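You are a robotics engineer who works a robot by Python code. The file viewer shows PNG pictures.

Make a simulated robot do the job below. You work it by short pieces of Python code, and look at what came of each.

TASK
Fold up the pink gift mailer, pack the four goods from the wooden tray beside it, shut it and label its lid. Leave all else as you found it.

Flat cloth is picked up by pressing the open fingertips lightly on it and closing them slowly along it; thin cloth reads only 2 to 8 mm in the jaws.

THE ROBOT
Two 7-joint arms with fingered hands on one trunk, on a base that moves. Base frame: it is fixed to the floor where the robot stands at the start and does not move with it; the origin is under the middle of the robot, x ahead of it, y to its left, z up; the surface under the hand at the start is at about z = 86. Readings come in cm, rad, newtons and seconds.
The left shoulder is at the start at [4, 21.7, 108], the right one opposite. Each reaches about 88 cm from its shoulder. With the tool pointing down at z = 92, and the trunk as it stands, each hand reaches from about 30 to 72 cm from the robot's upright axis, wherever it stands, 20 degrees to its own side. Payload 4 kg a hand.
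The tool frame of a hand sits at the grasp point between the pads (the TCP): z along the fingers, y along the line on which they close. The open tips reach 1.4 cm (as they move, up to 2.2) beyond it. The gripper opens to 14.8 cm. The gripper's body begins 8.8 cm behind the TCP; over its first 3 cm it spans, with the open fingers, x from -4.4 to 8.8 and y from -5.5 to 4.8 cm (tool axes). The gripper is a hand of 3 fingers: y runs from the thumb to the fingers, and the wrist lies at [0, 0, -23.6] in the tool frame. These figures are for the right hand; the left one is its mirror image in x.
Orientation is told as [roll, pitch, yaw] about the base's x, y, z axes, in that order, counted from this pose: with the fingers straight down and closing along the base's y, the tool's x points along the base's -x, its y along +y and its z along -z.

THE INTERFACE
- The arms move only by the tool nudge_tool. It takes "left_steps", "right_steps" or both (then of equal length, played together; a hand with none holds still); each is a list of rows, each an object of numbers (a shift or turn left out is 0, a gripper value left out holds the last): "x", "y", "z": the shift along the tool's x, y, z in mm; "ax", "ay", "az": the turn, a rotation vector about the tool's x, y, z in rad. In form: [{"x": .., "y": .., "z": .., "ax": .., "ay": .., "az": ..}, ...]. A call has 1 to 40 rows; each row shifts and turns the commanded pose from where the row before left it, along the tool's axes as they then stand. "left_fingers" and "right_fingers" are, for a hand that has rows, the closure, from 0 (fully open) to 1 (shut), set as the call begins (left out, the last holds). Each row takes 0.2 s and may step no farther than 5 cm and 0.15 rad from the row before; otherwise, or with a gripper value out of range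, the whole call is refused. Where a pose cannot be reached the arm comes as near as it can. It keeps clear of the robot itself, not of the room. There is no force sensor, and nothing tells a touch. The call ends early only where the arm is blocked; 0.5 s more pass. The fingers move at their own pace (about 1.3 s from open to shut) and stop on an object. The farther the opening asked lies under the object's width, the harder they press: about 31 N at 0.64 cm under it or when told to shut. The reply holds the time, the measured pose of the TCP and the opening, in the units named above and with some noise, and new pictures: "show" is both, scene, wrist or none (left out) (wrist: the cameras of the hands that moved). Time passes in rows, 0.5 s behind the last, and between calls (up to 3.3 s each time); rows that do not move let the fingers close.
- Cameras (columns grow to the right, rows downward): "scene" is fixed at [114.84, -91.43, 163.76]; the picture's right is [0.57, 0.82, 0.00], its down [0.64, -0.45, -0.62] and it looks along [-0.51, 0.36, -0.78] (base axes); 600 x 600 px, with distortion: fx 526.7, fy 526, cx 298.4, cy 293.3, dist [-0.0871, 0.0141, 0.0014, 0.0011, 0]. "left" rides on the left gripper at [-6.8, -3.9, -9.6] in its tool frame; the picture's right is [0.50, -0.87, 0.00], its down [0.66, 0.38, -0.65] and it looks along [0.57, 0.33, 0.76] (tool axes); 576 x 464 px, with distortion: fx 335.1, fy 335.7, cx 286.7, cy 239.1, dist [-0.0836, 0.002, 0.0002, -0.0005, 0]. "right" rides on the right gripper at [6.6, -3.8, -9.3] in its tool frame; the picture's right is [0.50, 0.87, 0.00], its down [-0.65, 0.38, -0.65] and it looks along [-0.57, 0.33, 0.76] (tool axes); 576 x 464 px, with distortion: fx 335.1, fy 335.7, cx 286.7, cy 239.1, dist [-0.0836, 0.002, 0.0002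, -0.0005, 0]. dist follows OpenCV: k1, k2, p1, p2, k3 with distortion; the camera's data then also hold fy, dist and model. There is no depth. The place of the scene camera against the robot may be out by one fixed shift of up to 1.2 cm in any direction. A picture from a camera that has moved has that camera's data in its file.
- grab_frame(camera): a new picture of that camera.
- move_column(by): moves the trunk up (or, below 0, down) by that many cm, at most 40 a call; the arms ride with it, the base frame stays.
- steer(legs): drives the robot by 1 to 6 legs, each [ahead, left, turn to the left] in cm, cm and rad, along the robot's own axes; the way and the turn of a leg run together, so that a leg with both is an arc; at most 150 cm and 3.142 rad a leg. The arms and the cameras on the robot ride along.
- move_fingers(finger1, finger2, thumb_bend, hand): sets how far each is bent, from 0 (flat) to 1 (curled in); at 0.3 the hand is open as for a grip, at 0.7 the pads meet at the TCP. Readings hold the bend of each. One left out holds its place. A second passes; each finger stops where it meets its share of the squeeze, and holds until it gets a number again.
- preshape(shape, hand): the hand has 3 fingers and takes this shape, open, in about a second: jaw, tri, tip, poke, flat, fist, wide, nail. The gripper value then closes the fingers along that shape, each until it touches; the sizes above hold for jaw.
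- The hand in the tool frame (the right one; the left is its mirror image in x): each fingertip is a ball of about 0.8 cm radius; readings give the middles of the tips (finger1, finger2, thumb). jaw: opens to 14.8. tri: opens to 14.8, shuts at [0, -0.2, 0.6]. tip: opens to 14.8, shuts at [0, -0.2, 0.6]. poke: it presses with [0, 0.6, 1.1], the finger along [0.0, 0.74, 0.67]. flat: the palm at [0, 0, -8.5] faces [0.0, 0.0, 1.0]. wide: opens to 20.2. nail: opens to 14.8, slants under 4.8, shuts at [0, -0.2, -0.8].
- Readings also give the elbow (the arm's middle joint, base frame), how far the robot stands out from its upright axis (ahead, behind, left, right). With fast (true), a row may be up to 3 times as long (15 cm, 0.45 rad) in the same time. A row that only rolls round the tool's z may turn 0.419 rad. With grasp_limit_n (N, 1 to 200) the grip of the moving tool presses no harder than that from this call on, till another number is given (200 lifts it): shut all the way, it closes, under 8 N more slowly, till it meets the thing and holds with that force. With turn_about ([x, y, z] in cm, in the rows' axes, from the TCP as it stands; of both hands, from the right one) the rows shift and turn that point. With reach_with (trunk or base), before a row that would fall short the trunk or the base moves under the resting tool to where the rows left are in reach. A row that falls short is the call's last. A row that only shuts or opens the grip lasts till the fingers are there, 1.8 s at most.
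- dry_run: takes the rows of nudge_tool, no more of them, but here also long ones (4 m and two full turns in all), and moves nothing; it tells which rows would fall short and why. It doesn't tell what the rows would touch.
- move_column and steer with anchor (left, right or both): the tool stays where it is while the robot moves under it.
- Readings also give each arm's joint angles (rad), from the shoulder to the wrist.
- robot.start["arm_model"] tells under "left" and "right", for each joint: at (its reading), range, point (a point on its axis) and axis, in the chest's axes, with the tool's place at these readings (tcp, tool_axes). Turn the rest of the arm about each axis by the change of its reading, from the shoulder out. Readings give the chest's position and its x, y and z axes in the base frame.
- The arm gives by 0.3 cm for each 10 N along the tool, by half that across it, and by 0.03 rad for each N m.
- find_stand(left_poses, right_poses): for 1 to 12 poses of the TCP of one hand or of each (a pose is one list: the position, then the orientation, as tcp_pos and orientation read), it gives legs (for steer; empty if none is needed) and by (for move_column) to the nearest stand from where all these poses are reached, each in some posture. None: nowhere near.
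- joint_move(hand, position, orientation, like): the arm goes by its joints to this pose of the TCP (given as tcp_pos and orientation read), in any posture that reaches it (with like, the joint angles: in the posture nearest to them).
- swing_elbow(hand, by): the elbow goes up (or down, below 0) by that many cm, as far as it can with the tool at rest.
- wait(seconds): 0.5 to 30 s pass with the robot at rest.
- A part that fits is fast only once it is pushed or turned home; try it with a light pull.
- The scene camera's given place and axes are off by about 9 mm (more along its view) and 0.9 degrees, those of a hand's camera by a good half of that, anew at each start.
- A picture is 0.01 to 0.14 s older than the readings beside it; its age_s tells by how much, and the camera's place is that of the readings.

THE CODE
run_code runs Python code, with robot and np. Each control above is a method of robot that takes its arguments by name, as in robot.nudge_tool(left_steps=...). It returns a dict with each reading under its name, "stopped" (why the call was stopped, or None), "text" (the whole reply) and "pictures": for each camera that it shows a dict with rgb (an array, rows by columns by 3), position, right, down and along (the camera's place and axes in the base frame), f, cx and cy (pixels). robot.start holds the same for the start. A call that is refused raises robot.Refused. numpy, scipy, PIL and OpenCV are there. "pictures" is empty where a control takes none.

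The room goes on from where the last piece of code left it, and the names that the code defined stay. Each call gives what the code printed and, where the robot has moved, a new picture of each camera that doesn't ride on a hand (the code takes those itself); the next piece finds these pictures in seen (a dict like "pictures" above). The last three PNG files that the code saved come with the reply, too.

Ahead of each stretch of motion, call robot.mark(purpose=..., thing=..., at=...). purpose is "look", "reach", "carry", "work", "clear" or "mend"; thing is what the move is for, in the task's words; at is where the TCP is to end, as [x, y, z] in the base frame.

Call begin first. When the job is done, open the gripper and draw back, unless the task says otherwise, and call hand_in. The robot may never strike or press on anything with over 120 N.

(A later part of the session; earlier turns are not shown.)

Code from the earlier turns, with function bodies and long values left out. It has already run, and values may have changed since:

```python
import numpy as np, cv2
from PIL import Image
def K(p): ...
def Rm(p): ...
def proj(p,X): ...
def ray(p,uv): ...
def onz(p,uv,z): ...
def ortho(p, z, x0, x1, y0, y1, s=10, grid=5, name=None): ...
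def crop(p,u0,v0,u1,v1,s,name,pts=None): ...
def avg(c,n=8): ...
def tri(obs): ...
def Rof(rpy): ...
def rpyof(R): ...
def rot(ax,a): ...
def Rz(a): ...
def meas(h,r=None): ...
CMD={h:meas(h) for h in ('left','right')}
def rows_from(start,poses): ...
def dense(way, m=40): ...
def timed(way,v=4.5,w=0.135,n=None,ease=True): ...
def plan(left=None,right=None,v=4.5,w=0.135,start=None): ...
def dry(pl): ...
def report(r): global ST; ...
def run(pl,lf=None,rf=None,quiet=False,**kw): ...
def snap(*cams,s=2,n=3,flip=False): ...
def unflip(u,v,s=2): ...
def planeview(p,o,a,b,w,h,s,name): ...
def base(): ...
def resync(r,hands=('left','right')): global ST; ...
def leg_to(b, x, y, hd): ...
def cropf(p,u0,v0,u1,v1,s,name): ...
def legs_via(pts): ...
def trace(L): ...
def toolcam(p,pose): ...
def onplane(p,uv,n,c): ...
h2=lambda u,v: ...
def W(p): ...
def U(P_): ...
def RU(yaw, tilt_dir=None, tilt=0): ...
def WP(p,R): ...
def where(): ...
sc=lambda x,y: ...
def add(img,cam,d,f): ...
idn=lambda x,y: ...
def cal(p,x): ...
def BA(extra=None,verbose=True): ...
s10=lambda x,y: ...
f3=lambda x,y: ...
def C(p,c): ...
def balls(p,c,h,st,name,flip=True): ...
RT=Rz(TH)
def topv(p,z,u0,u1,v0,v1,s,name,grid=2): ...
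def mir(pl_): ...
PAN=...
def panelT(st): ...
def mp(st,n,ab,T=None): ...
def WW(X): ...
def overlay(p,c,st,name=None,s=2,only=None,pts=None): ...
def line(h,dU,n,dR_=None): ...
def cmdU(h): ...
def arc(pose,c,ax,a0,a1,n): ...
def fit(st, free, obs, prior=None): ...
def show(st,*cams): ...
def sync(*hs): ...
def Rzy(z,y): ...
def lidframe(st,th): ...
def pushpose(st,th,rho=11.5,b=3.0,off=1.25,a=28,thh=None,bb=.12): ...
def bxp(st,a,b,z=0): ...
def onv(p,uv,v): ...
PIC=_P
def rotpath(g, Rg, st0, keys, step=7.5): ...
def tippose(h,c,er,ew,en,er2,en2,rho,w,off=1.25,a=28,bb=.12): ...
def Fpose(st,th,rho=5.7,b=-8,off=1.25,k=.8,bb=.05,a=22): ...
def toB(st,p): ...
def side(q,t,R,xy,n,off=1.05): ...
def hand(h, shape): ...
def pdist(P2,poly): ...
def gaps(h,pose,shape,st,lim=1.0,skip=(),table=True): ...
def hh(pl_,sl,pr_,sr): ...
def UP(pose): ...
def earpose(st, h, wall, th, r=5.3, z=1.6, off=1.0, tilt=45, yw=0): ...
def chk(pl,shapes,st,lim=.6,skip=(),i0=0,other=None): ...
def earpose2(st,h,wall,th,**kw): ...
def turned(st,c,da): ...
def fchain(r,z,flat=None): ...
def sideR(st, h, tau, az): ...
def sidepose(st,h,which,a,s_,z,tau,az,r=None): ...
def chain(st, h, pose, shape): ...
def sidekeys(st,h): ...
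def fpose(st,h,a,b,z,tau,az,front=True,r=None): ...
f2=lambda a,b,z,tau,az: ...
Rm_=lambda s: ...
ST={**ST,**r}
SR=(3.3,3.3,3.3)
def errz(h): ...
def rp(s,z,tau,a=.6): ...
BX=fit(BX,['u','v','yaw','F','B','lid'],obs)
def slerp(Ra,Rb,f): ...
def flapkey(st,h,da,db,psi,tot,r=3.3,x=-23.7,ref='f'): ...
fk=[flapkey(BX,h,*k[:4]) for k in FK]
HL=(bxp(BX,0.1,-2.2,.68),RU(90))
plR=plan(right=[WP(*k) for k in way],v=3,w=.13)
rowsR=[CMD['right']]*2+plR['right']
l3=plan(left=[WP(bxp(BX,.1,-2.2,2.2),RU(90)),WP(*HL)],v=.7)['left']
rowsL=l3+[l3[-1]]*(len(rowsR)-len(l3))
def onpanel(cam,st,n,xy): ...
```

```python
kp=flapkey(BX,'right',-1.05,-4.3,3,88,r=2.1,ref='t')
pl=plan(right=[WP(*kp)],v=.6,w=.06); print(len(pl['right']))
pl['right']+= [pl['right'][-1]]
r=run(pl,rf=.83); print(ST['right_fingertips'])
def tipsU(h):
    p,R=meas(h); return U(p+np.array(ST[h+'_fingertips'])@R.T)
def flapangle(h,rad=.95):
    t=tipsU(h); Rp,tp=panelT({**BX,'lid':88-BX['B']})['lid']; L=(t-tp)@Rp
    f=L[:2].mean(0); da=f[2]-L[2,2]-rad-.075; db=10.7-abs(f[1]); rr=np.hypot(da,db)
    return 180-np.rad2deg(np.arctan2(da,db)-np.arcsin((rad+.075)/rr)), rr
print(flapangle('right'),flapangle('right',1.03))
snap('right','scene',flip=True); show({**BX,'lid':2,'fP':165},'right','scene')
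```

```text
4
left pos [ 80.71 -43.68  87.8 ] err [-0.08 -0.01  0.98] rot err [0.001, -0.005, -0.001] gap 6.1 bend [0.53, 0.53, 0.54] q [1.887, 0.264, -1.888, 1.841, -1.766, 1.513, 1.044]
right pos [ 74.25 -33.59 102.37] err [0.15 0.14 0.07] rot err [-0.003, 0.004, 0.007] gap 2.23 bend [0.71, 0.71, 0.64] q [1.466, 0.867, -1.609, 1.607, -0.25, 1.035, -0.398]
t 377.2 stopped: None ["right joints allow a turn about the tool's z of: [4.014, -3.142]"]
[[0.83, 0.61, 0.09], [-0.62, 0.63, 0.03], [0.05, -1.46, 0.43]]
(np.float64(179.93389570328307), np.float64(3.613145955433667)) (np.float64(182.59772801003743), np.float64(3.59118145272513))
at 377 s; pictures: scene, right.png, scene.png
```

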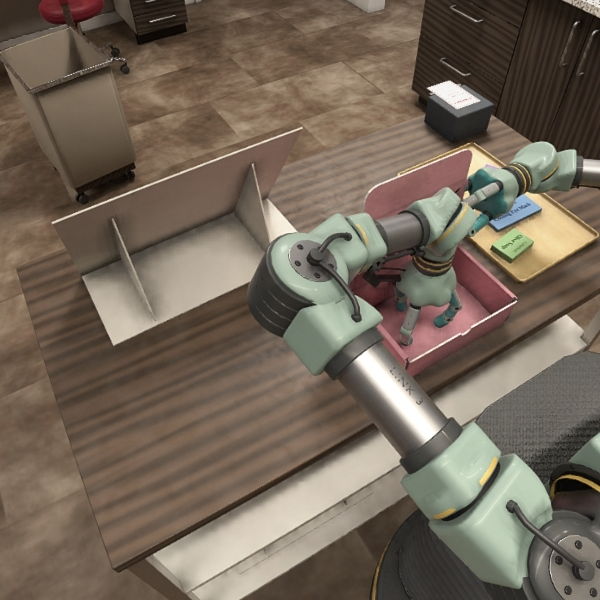

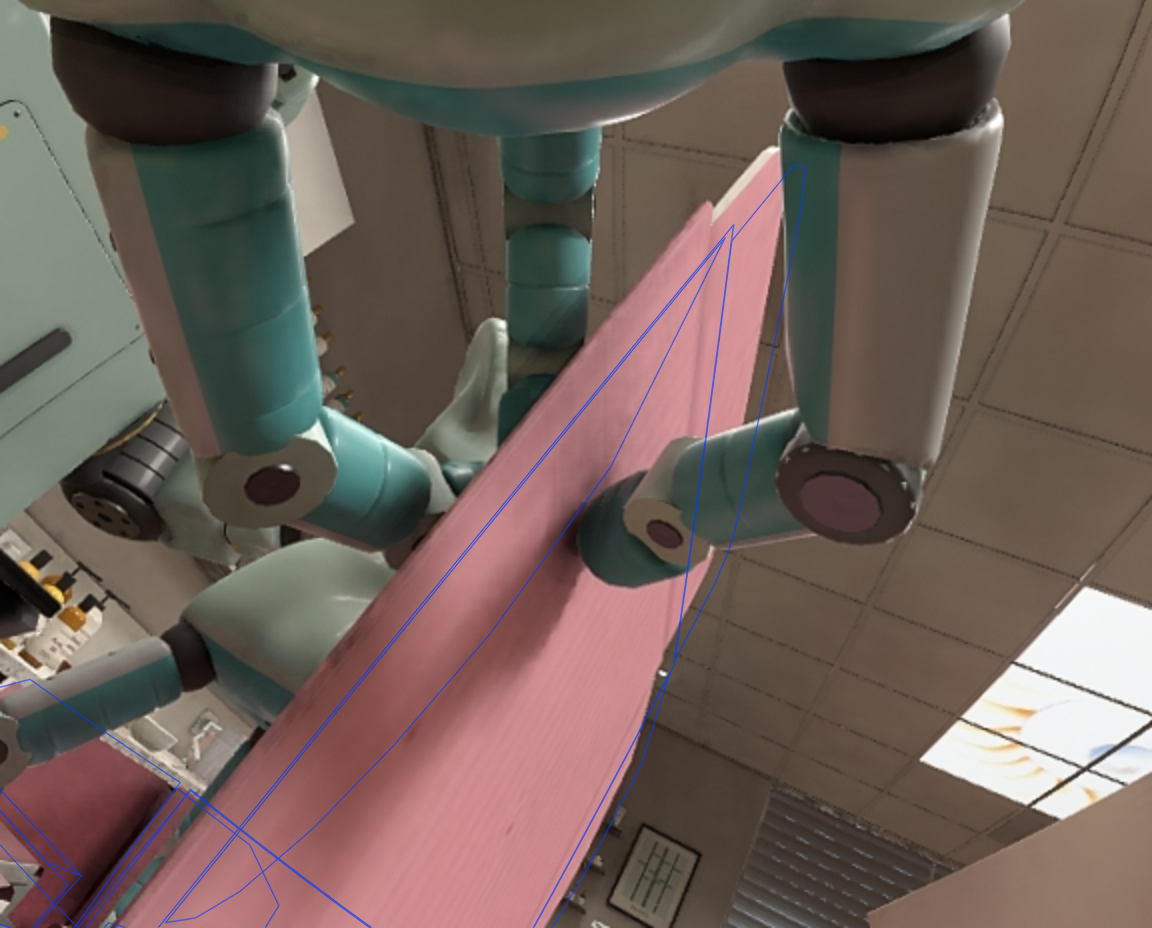

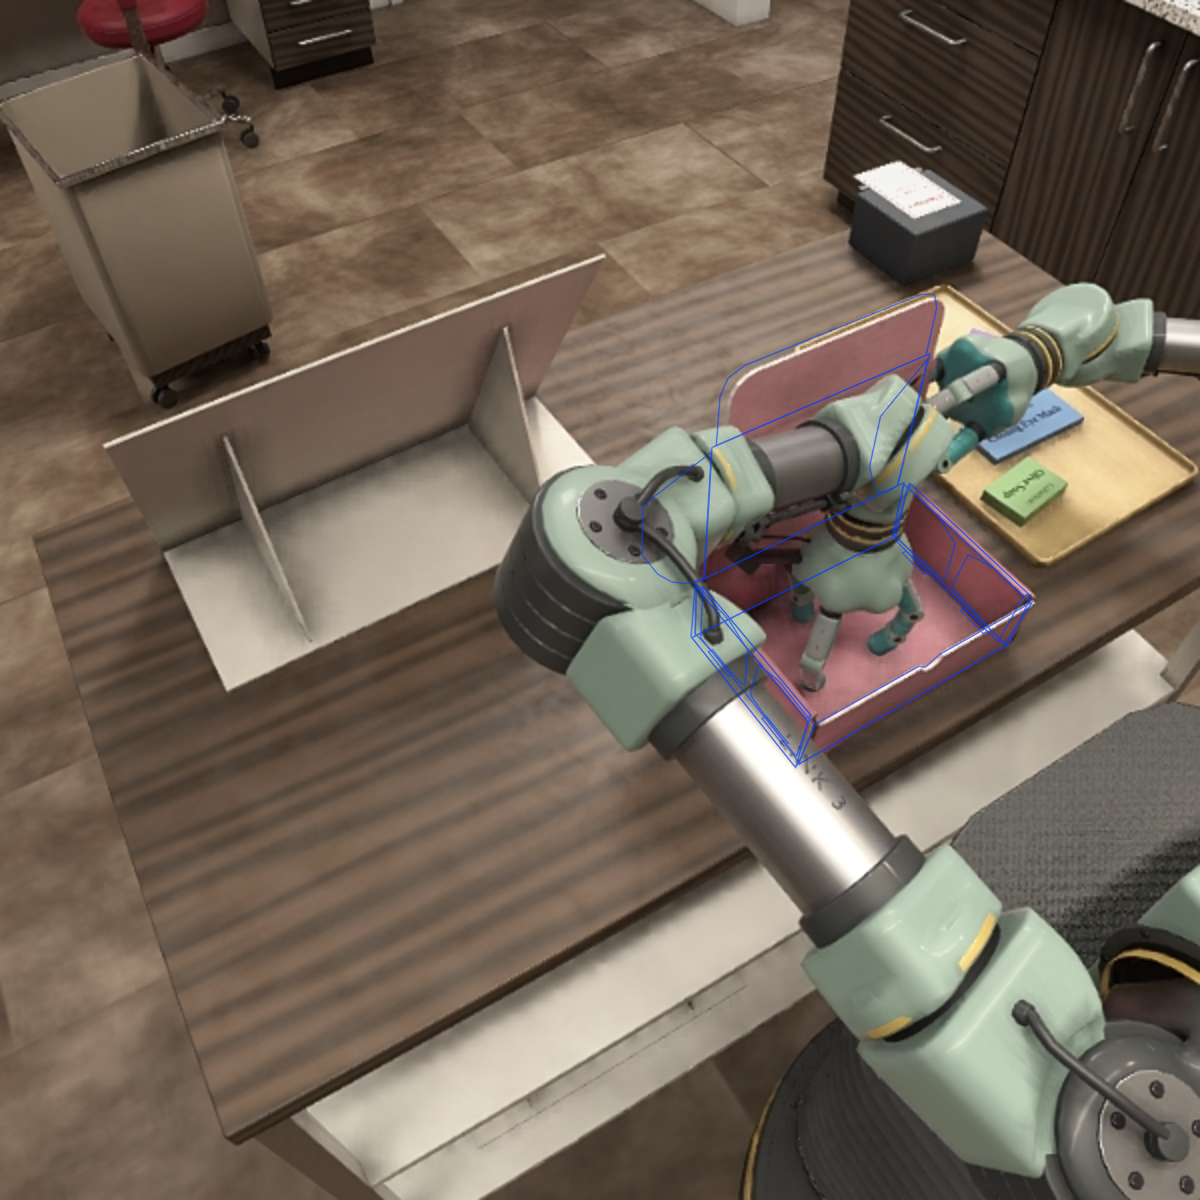

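```python
r=robot.wait(seconds=4); report(r); print(ST['right_fingertips'])
out=[flapkey(BX,'right',3.2,-3.2,4,90),flapkey(BX,'right',3.6,-1,4,90),flapkey(BX,'right',3.7,1.5,2,90),flapkey(BX,'right',4.5,5,-3,90)]
pl=plan(right=[WP(*k) for k in out],v=1.3,w=.1); print(len(pl['right']))
robot.mark(purpose='clear',thing='right side flap of the lid',at=[float(x) for x in pl['right'][-1][0]])
r=run(pl,rf=.66)
snap('right','scene',flip=True); show({**BX,'lid':4,'fP':92},'right','scene')
```

```text
left pos [ 80.7  -43.55  87.87] err [-0.09  0.12  1.05] rot err [0.002, -0.007, -0.0] gap 6.39 bend [0.53, 0.53, 0.52] q [1.887, 0.264, -1.887, 1.84, -1.763, 1.513, 1.042]
right pos [ 74.27 -33.63 102.37] err [0.17 0.1  0.07] rot err [-0.004, 0.003, 0.006] gap 2.06 bend [0.65, 0.66, 0.64] q [1.466, 0.867, -1.609, 1.609, -0.25, 1.033, -0.398]
t 381.2 stopped: None []
[[1.47, 0.91, 0.6], [-1.45, 0.9, 0.45], [-0.05, -1.86, 0.6]]
9
left pos [ 80.69 -43.58  87.85] err [-0.1   0.09  1.03] rot err [-0.004, -0.007, -0.0] gap 6.34 bend [0.53, 0.53, 0.53] q [1.887, 0.262, -1.888, 1.836, -1.763, 1.517, 1.038]
right pos [ 77.24 -24.53 102.13] err [ 0.14  0.15 -0.14] rot err [-0.005, -0.004, 0.001] gap 4.95 bend [0.56, 0.56, 0.57] q [1.428, 1.112, -1.573, 1.696, -0.283, 1.093, -0.447]
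t 383.6 stopped: None ["right joints allow a turn about the tool's z of: [4.014, -3.142]"]
at 384 s; pictures: scene, right.png, scene.png
```

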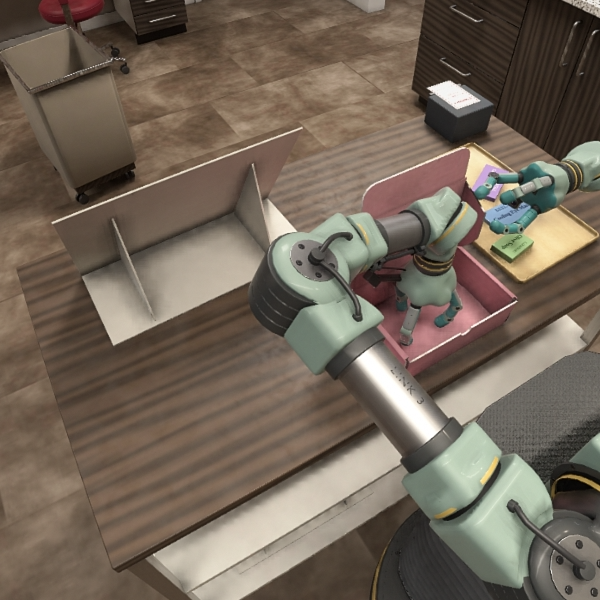

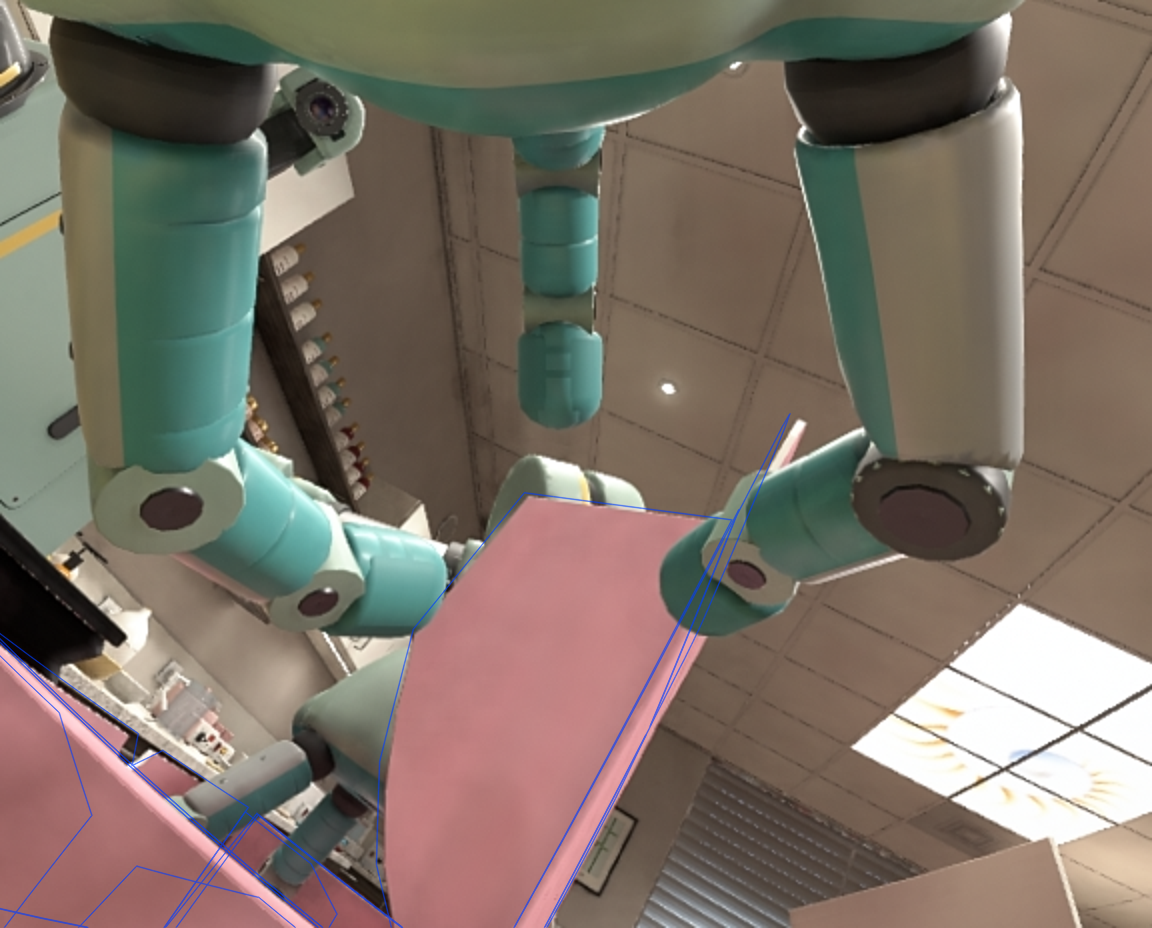

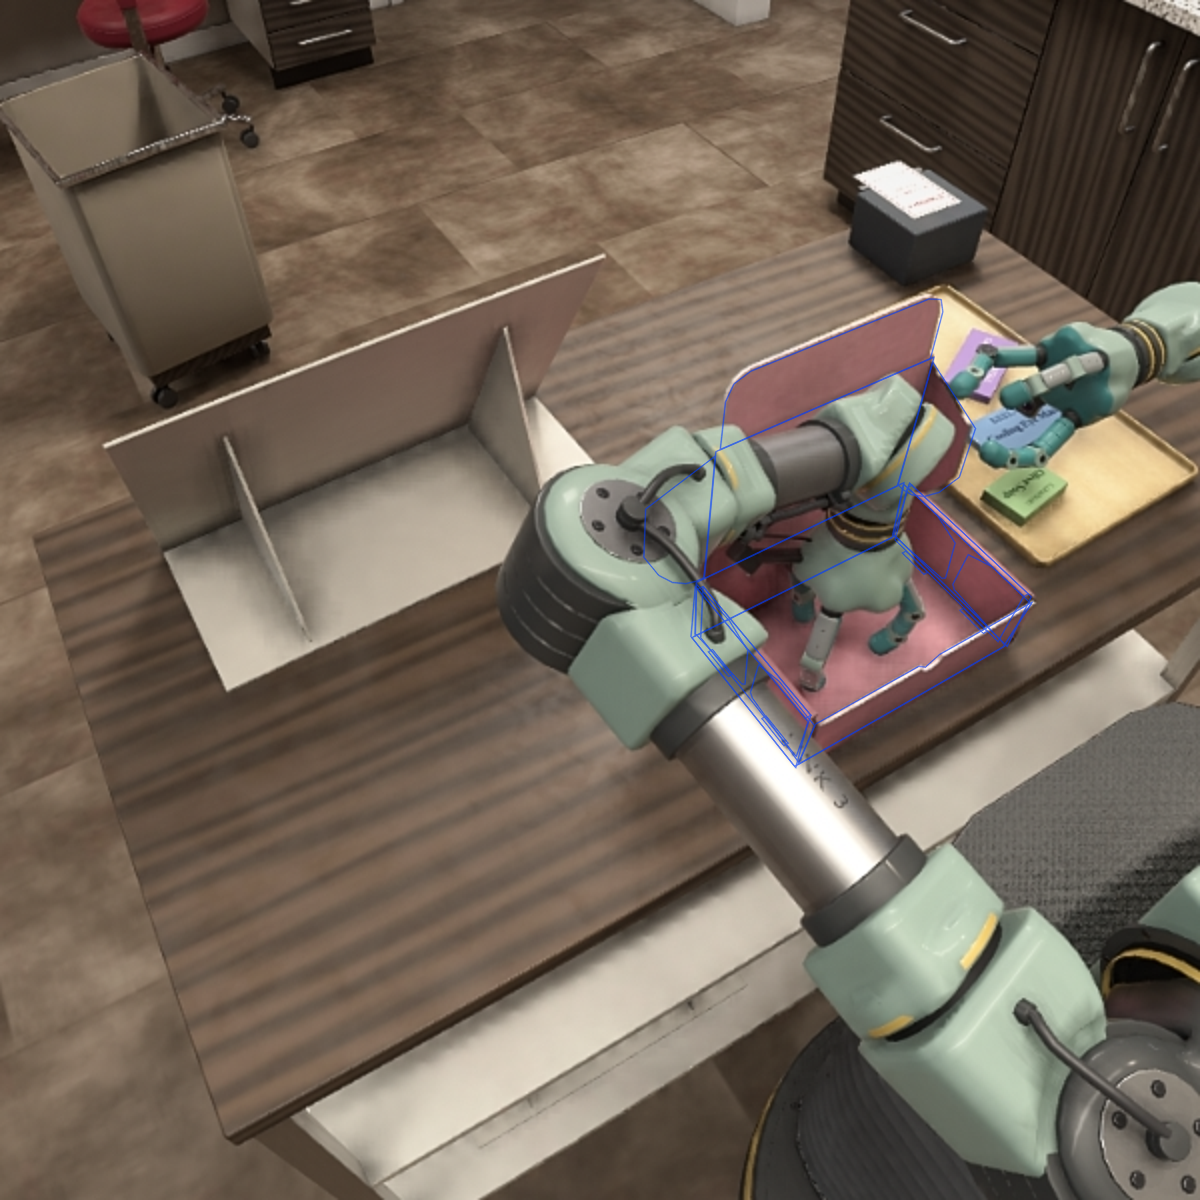

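```python
BX.update(lid=3,fP=92)
BX=fit(BX,['lid','fP'],[('right','fP',(-26.9,16.85),(527,496)),('scene','fP',(-26.9,16.85),(974,430)),('scene','lid',(-29.75,10.75),(932,361)),('right','fP',(-21.4,16.9),(414,637))])
crop(PIC['scene'],430,140,510,270,8,'a.png',pts=WW([mp(BX,'fP',(-26.9,16.85)),mp(BX,'fP',(-21.4,16.9))]))
# left: out of the box and round to the back of the left flap
h='left'
FKL=[(-1.5,4.7,14,90,0),(1.2,4.3,13,97,30),(2.9,3.0,12,98,60),(3.6,1.1,12,98,90),(3.7,-.6,12,96,116),(3.7,-2.1,12,93,134),(3.7,-3.3,12,91,145)]
fkl=[flapkey(BX,h,*k[:4]) for k in FKL]
R0=RU(90); Rf=fkl[0][1]
wayL=[(bxp(BX,.3,-2.4,3),R0),(bxp(BX,1.2,-3.5,9.5),R0),(bxp(BX,2.5,-10,13),slerp(R0,Rf,.35)),(bxp(BX,-1,-20,15.8),slerp(R0,Rf,.75)),(bxp(BX,-9.5,-20.8,16.2),slerp(R0,Rf,.97)),flapkey(BX,h,-1.9,7.2,14,90),fkl[0]]
p0,R1=cmdU('right'); Rh=RU(30); HR=(bxp(BX,-1.3,2.0,.7),Rh)
wayR=[(bxp(BX,0,17,16.5),slerp(R1,Rh,.2)),(bxp(BX,3.0,12,16),slerp(R1,Rh,.6)),(bxp(BX,2.0,4.0,13.5),slerp(R1,Rh,.95)),(bxp(BX,0,2,9),Rh),(bxp(BX,-1.0,2,3.5),Rh),(bxp(BX,-1.3,2,2.3),Rh)]
pL=plan(left=[WP(*k) for k in wayL],v=3,w=.13)['left']; pR=plan(right=[WP(*k) for k in wayR],v=3,w=.13)['right']
print(len(pL),len(pR))
d=5
pR2=[CMD['right']]*d+pR+plan(right=[WP(*HR)],start={'right':pR[-1]},v=.7)['right']
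n=max(len(pL),len(pR2)); pl={'left':pL+[pL[-1]]*(n-len(pL)),'right':pR2+[pR2[-1]]*(n-len(pR2))}
chk(pl,{'right':(3.9,3.9,3.9),'left':(3.6,3.6,3.6)},BX,lim=.6,other=True,skip=('base',))
dry(pl)
dry(plan(left=[WP(*k) for k in wayL+fkl[1:]]))
for k,ps in zip(FKL,fkl):
    st={**BX,'lid':k[3]-BX['B'],'fM':k[4]}
    print(k,hh(ps,SR,(HR[0]+[0,0,.9],Rh),(4,4,4)),gaps('right',(HR[0]+[0,0,.9],Rh),(4,4,4),st,.6,skip=('base',),table=False))
```

```text
{'lid': (4.07, 0.44), 'fP': (94.36, 1.41)}
res [0.8 0.7 2.1 0.9]
19 19
left 0 [ 0.2 -2.3  2.1] {('table', 'f1tip'): 0.48, ('table', 'f2tip'): 0.48, ('table', 'thtip'): 0.48} 
left 18 [-11.4 -15.6  16.1] {('fM', 'f1dist'): 0.36, ('fM', 'f1tip'): 0.27, ('fM', 'f2dist'): 0.37, ('fM', 'f2tip'): 0.28} 
left 19 [-11.4 -15.6  16.1] {('fM', 'f1dist'): 0.36, ('fM', 'f1tip'): 0.27, ('fM', 'f2dist'): 0.37, ('fM', 'f2tip'): 0.28} 
left 20 [-11.4 -15.6  16.1] {('fM', 'f1dist'): 0.36, ('fM', 'f1tip'): 0.27, ('fM', 'f2dist'): 0.37, ('fM', 'f2tip'): 0.28} 
left 21 [-11.4 -15.6  16.1] {('fM', 'f1dist'): 0.36, ('fM', 'f1tip'): 0.27, ('fM', 'f2dist'): 0.37, ('fM', 'f2tip'): 0.28} 
left 22 [-11.4 -15.6  16.1] {('fM', 'f1dist'): 0.36, ('fM', 'f1tip'): 0.27, ('fM', 'f2dist'): 0.37, ('fM', 'f2tip'): 0.28} 
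left 23 [-11.4 -15.6  16.1] {('fM', 'f1dist'): 0.36, ('fM', 'f1tip'): 0.27, ('fM', 'f2dist'): 0.37, ('fM', 'f2tip'): 0.28} 
left 24 [-11.4 -15.6  16.1] {('fM', 'f1dist'): 0.36, ('fM', 'f1tip'): 0.27, ('fM', 'f2dist'): 0.37, ('fM', 'f2tip'): 0.28} 
left 25 [-11.4 -15.6  16.1] {('fM', 'f1dist'): 0.36, ('fM', 'f1tip'): 0.27, ('fM', 'f2dist'): 0.37, ('fM', 'f2tip'): 0.28} 
left 26 [-11.4 -15.6  16.1] {('fM', 'f1dist'): 0.36, ('fM', 'f1tip'): 0.27, ('fM', 'f2dist'): 0.37, ('fM', 'f2tip'): 0.28} 
left 27 [-11.4 -15.6  16.1] {('fM', 'f1dist'): 0.36, ('fM', 'f1tip'): 0.27, ('fM', 'f2dist'): 0.37, ('fM', 'f2tip'): 0.28} 
right 18 [ 2.1  4.4 13.7] {('fP', 'thprox'): 0.16, ('fP', 'thmid'): -0.4} 
right 19 [ 1.2  2.9 11.9] {('fP', 'thmid'): 0.4} 
right 24 [-1.3  2.   2. ] {('table', 'f1tip'): 0.4, ('table', 'f2tip'): 0.4, ('table', 'thtip'): 0.4} 
right 25 [-1.3  2.   1.5] {('table', 'f1dist'): 0.41, ('table', 'f1tip'): -0.13, ('table', 'f2dist'): 0.41, ('table', 'f2tip'): -0.13, ('table', 'thdist'): 0.41, ('table', 'thtip'): -0.13} 
right 26 [-1.3  2.   1. ] {('table', 'f1dist'): -0.12, ('table', 'f1tip'): -0.66, ('table', 'f2dist'): -0.12, ('table', 'f2tip'): -0.66, ('table', 'thdist'): -0.12, ('table', 'thtip'): -0.66} 
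right 27 [-1.3  2.   0.7] {('table', 'f1dist'): -0.39, ('table', 'f1tip'): -0.93, ('table', 'f2dist'): -0.39, ('table', 'f2tip'): -0.93, ('table', 'thdist'): -0.39, ('table', 'thtip'): -0.93} 
every row is in reach
left fingertips at the last pose, as now bent (base frame): [[70.3, -56.2, 98.8], [70.3, -56.2, 105.7], [64.6, -54.4, 102.2]]
right fingertips at the last pose, as now bent (base frame): [[83.2, -39.7, 86.2], [78.0, -42.1, 86.2], [78.5, -36.3, 86.2]]
every row is in reach
left fingertips at the last pose, as now bent (base frame): [[76.3, -48.6, 98.7], [76.4, -48.7, 105.6], [70.6, -47.0, 102.2]]
(-1.5, 4.7, 14, 90, 0) (12.32, 'f1tip', 'f2mid') {}
(1.2, 4.3, 13, 97, 30) (11.06, 'f1tip', 'f2mid') {('tuck', 'body'): -0.29}
(2.9, 3.0, 12, 98, 60) (9.7, 'f1tip', 'f2mid') {('lid', 'body'): 0.55, ('tuck', 'body'): -0.62}
(3.6, 1.1, 12, 98, 90) (8.07, 'f1tip', 'f2prox') {('lid', 'body'): 0.55, ('tuck', 'body'): -0.62}
(3.7, -0.6, 12, 96, 116) (6.62, 'f1tip', 'body') {('tuck', 'body'): 0.03}
(3.7, -2.1, 12, 93, 134) (5.29, 'f1tip', 'body') {}
(3.7, -3.3, 12, 91, 145) (4.18, 'f1tip', 'body') {}
at 384 s; pictures: scene, a.png
```

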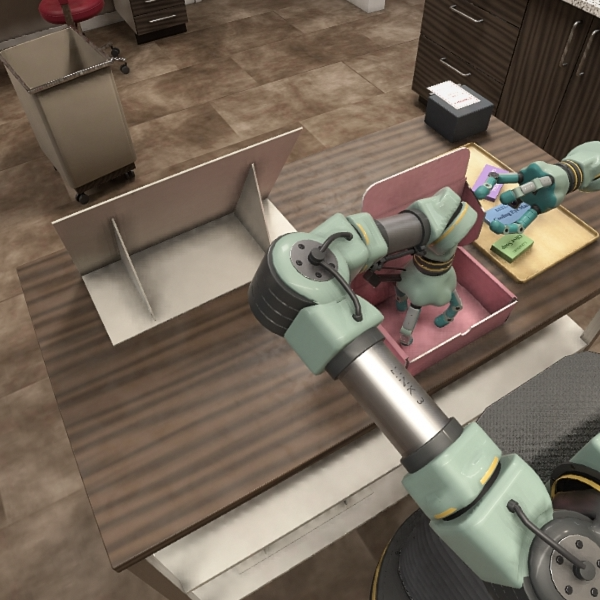

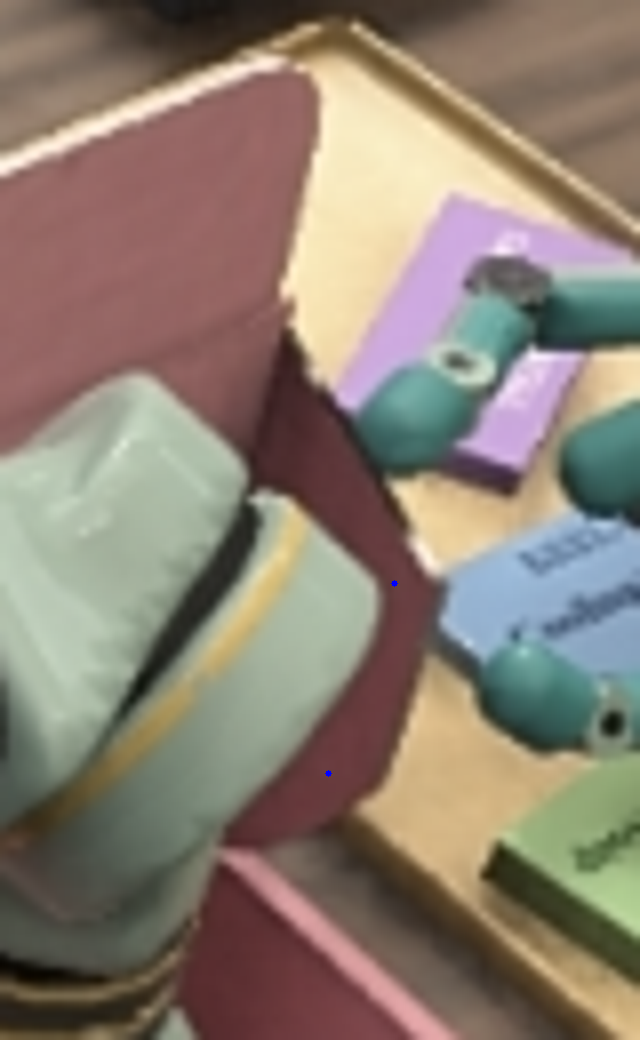

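```python
HR=(bxp(BX,-.8,1.8,.68),Rh)
wayR=[(bxp(BX,0.5,17,16.5),slerp(R1,Rh,.2)),(bxp(BX,4.3,11.5,16),slerp(R1,Rh,.6)),(bxp(BX,3.2,3.5,13.5),slerp(R1,Rh,.95)),(bxp(BX,0.2,1.8,9),Rh),(bxp(BX,-.6,1.8,3.5),Rh),(bxp(BX,-.8,1.8,2.3),Rh)]
pR=plan(right=[WP(*k) for k in wayR],v=3,w=.13)['right']
d=4
pR2=[CMD['right']]*d+pR+plan(right=[WP(*HR)],start={'right':pR[-1]},v=.7)['right']
pL=plan(left=[WP(*k) for k in wayL],v=2.2,w=.1)['left']
n=max(len(pL),len(pR2)); pl={'left':pL+[pL[-1]]*(n-len(pL)),'right':pR2+[pR2[-1]]*(n-len(pR2))}
print(len(pL),len(pR2))
bad=False
for i in range(n):
    a,b=UP(pl['left'][i]),UP(pl['right'][i])
    g=gaps('right',b,(3.9,)*3,BX,.5,skip=('base',),table=False); g2=gaps('left',a,(3.6,)*3,BX,.2,skip=('base',),table=False); dd=hh(a,(3.6,)*3,b,(3.9,)*3)
    if g or g2 or dd[0]<5: print(i,g,g2,dd); bad=bad or dd[0]<3 or min(list(g.values())+list(g2.values())+[1])<0
if not bad:
    robot.mark(purpose='reach',thing='left side flap of the lid',at=[float(x) for x in pl['left'][-1][0]])
    r=run(pl,lf=.66,rf=.58); where()
    snap('right','left','scene',flip=True); show(BX,'right','left','scene')
```

```text
24 27
left pos [ 68.16 -56.09 102.09] err [ 0.01 -0.11 -0.18] rot err [0.003, -0.003, 0.004] gap 4.99 bend [0.56, 0.57, 0.57] q [1.374, 0.712, -1.363, 1.019, -0.747, 1.841, -0.595]
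right pos [ 80.21 -39.83  87.73] err [-0.04 -0.22  0.91] rot err [-0.004, 0.002, 0.004] gap 6.35 bend [0.53, 0.53, 0.53] q [2.161, 0.119, -2.269, 1.82, -1.314, 1.07, 2.061]
t 390.0 stopped: None ["left joints allow a turn about the tool's z of: [2.443, -4.189]", "right joints allow a turn about the tool's z of: [1.047, -5.061]"]
left tcp [ 4.12 -3.86 15.95] z [-0.23 -0.97  0.  ] y [-0.97  0.23  0.  ] elbow [-18.24  24.14  17.08] tips [[2.26, -4.14, 13.06], [2.38, -4.07, 18.85], [7.19, -5.26, 15.93]]
right tcp [ -6.38 -21.16   1.59] z [ 0.  0. -1.] y [-0.5   0.86  0.  ] elbow [-15.32 -42.73  41.03] tips [[-10.32, -21.17, 1.06], [-4.41, -17.82, 1.12], [-4.45, -24.53, 1.03]]
base [-51.1  -19.7  -86.14] 175.15319797149266 chest z 108.4
at 390 s; pictures: scene, right.png, left.png, scene.png
```

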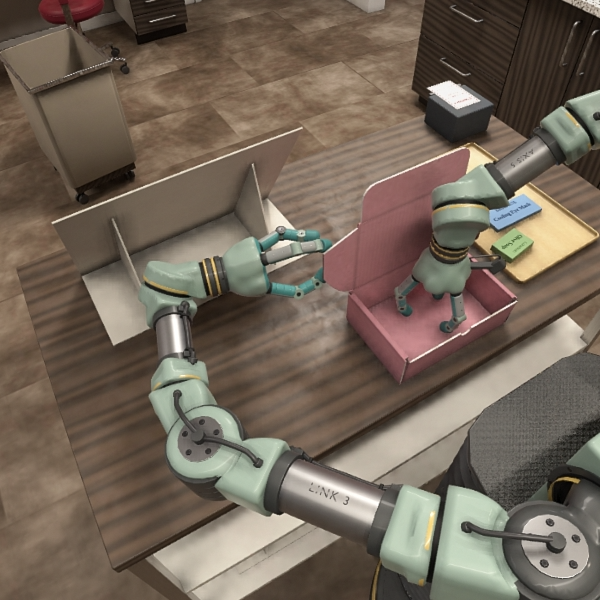

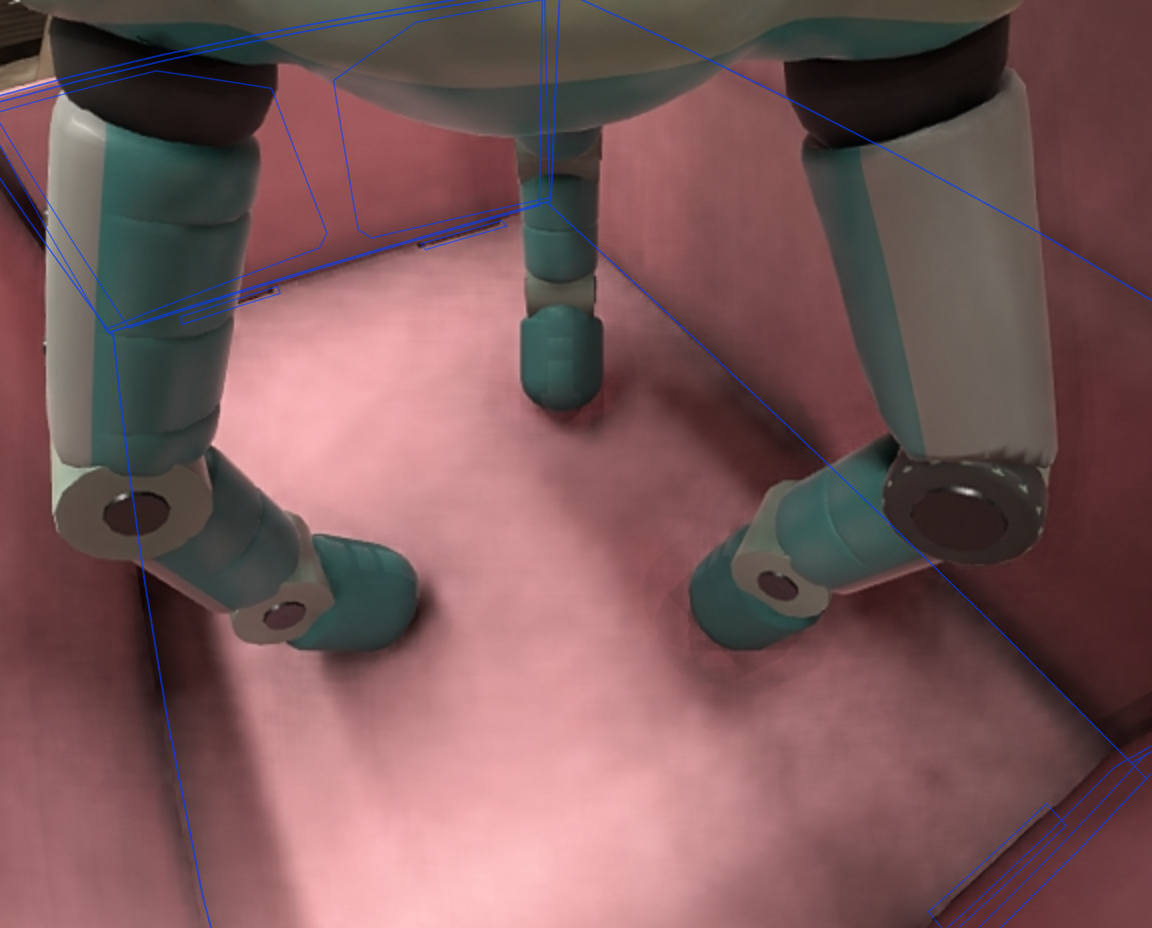

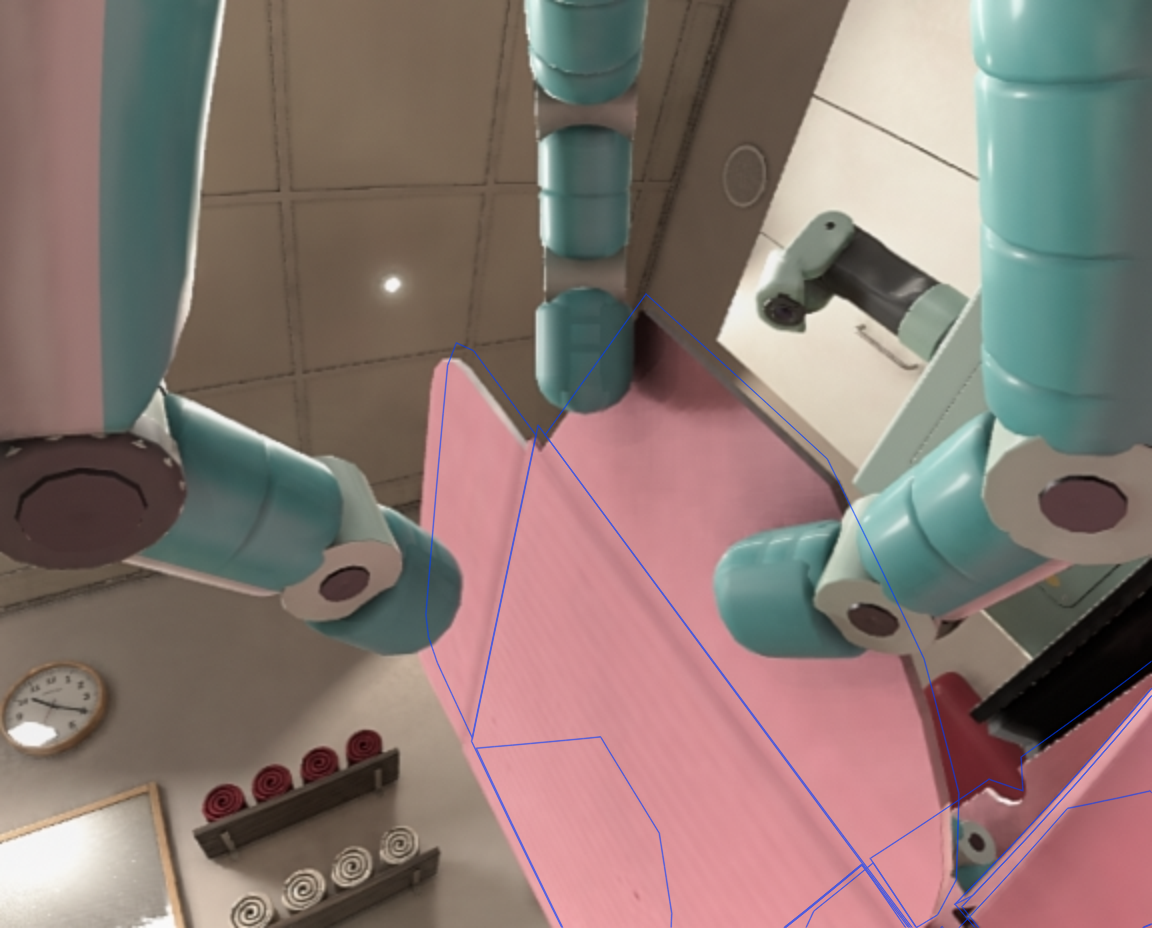

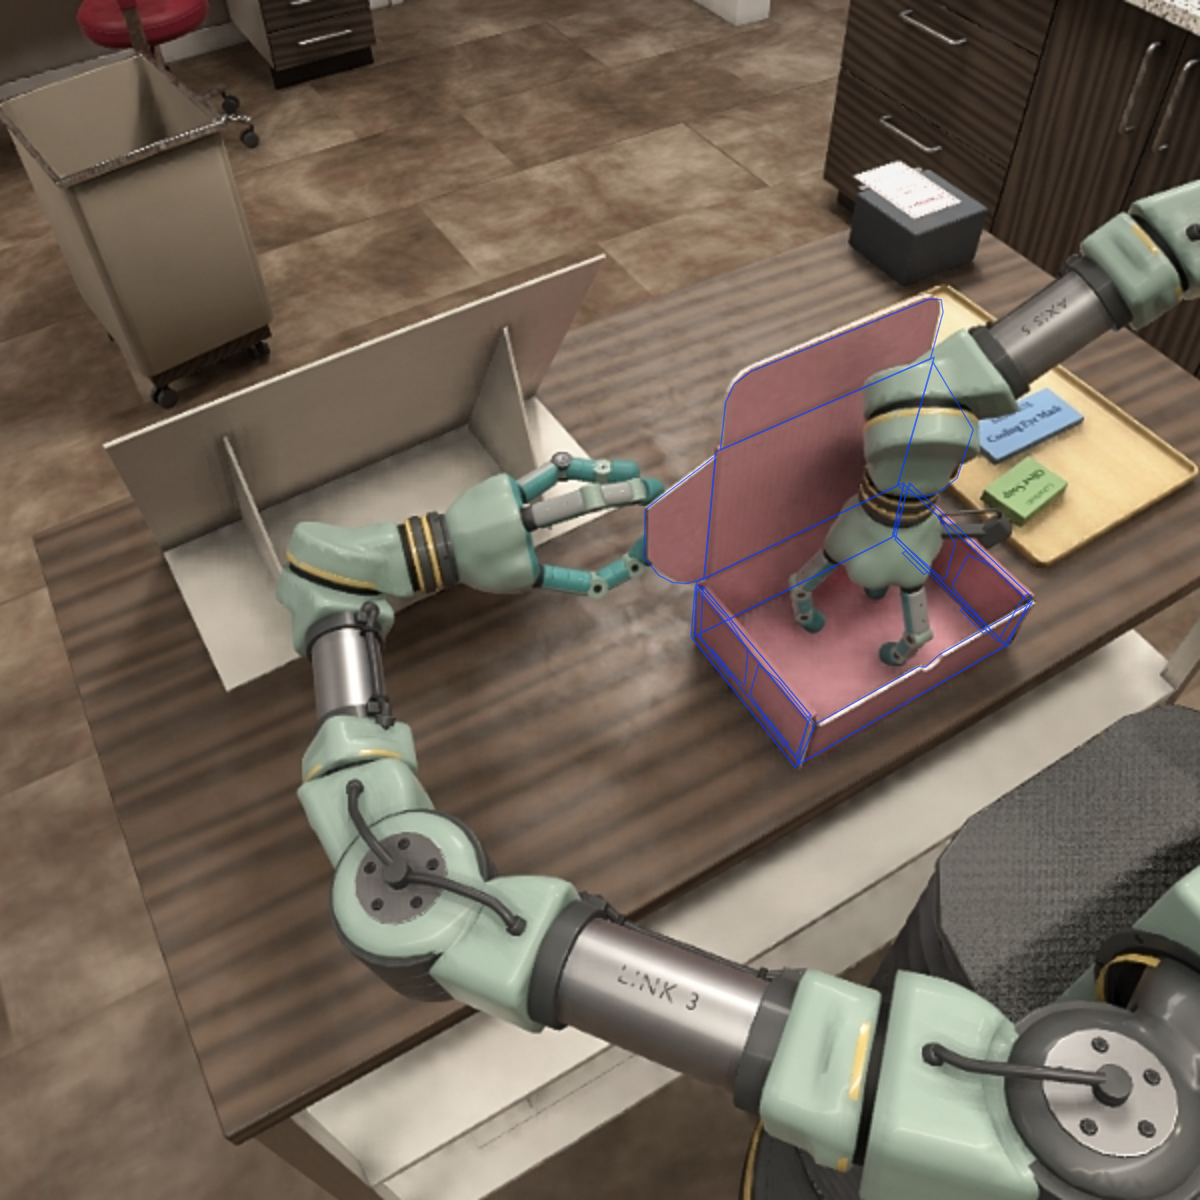

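```python
robot.mark(purpose='work',thing='left side flap of the lid',at=[float(x) for x in WP(*fkl[-1])[0]])
r=run(plan(left=[WP(*k) for k in fkl[1:]],v=1.0))
e=errz('left'); snap('scene'); Image.open('scene.png').save('a.png')
if np.linalg.norm(e)<.5 and not r['stopped']:
    kp=flapkey(BX,'left',-1.05,-4.3,3,83,r=2.1,ref='t')
    pl=plan(left=[WP(*kp)],v=.6,w=.06); pl['left']+= [pl['left'][-1]]; print(len(pl['left']))
    r=run(pl,lf=.83); print(ST['left_fingertips'])
    r=robot.wait(seconds=4); report(r); print(ST['left_fingertips'])
    out=[flapkey(BX,'left',3.2,-3.2,4,83),flapkey(BX,'left',3.6,-1,4,83),flapkey(BX,'left',3.7,1.5,2,83),flapkey(BX,'left',4.5,5,-3,83)]
    pl=plan(left=[WP(*k) for k in out],v=1.3,w=.1)
    robot.mark(purpose='clear',thing='left side flap of the lid',at=[float(x) for x in pl['left'][-1][0]])
    r=run(pl,lf=.66)
snap('left','scene',flip=True); show({**BX,'lid':-2,'fM':92},'left','scene')
```

```text
left pos [ 74.14 -48.63 102.06] err [-0.06 -0.08 -0.18] rot err [-0.001, -0.002, 0.007] gap 5.01 bend [0.56, 0.57, 0.57] q [1.312, 0.794, -1.333, 1.504, -0.569, 1.288, -0.33]
right pos [ 80.3  -39.65  87.74] err [ 0.05 -0.04  0.92] rot err [-0.003, -0.006, 0.007] gap 6.24 bend [0.53, 0.53, 0.53] q [2.157, 0.12, -2.265, 1.813, -1.307, 1.082, 2.042]
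t 393.4 stopped: None ["left joints allow a turn about the tool's z of: [2.967, -4.189]"]
6
left pos [ 72.05 -47.96 102.19] err [-0.01 -0.14 -0.14] rot err [0.004, 0.0, 0.001] gap 2.17 bend [0.68, 0.68, 0.64] q [1.302, 0.824, -1.339, 1.573, -0.478, 1.052, -0.129]
right pos [ 80.31 -39.68  87.75] err [ 0.06 -0.07  0.93] rot err [-0.01, 0.001, 0.006] gap 6.24 bend [0.53, 0.53, 0.53] q [2.159, 0.124, -2.265, 1.819, -1.311, 1.072, 2.051]
t 395.4 stopped: None ["left joints allow a turn about the tool's z of: [3.142, -4.014]"]
[[-1.21, 0.82, 0.32], [1.16, 0.78, 0.31], [0.05, -1.56, 0.4]]
left pos [ 72.06 -47.97 102.18] err [-0.   -0.15 -0.15] rot err [0.004, 0.0, 0.002] gap 1.93 bend [0.65, 0.65, 0.65] q [1.302, 0.824, -1.339, 1.571, -0.48, 1.054, -0.131]
right pos [ 80.32 -39.69  87.76] err [ 0.07 -0.08  0.94] rot err [-0.006, 0.001, 0.006] gap 6.21 bend [0.53, 0.53, 0.53] q [2.159, 0.122, -2.265, 1.817, -1.311, 1.077, 2.049]
t 399.4 stopped: None []
[[-1.55, 0.85, 0.69], [1.41, 1.08, 0.43], [-0.03, -1.62, 0.59]]
left pos [ 73.15 -57.27 102.34] err [ 0.07 -0.04 -0.22] rot err [0.002, -0.003, 0.003] gap 5.13 bend [0.56, 0.56, 0.56] q [1.255, 1.059, -1.292, 1.656, -0.468, 1.105, -0.154]
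right pos [ 80.31 -39.68  87.78] err [ 0.06 -0.07  0.96] rot err [-0.011, -0.002, 0.005] gap 6.16 bend [0.53, 0.53, 0.53] q [2.159, 0.126, -2.265, 1.817, -1.311, 1.073, 2.049]
t 401.8 stopped: None ["left joints allow a turn about the tool's z of: [3.142, -3.84]"]
at 402 s; pictures: scene, a.png, left.png, scene.png
```

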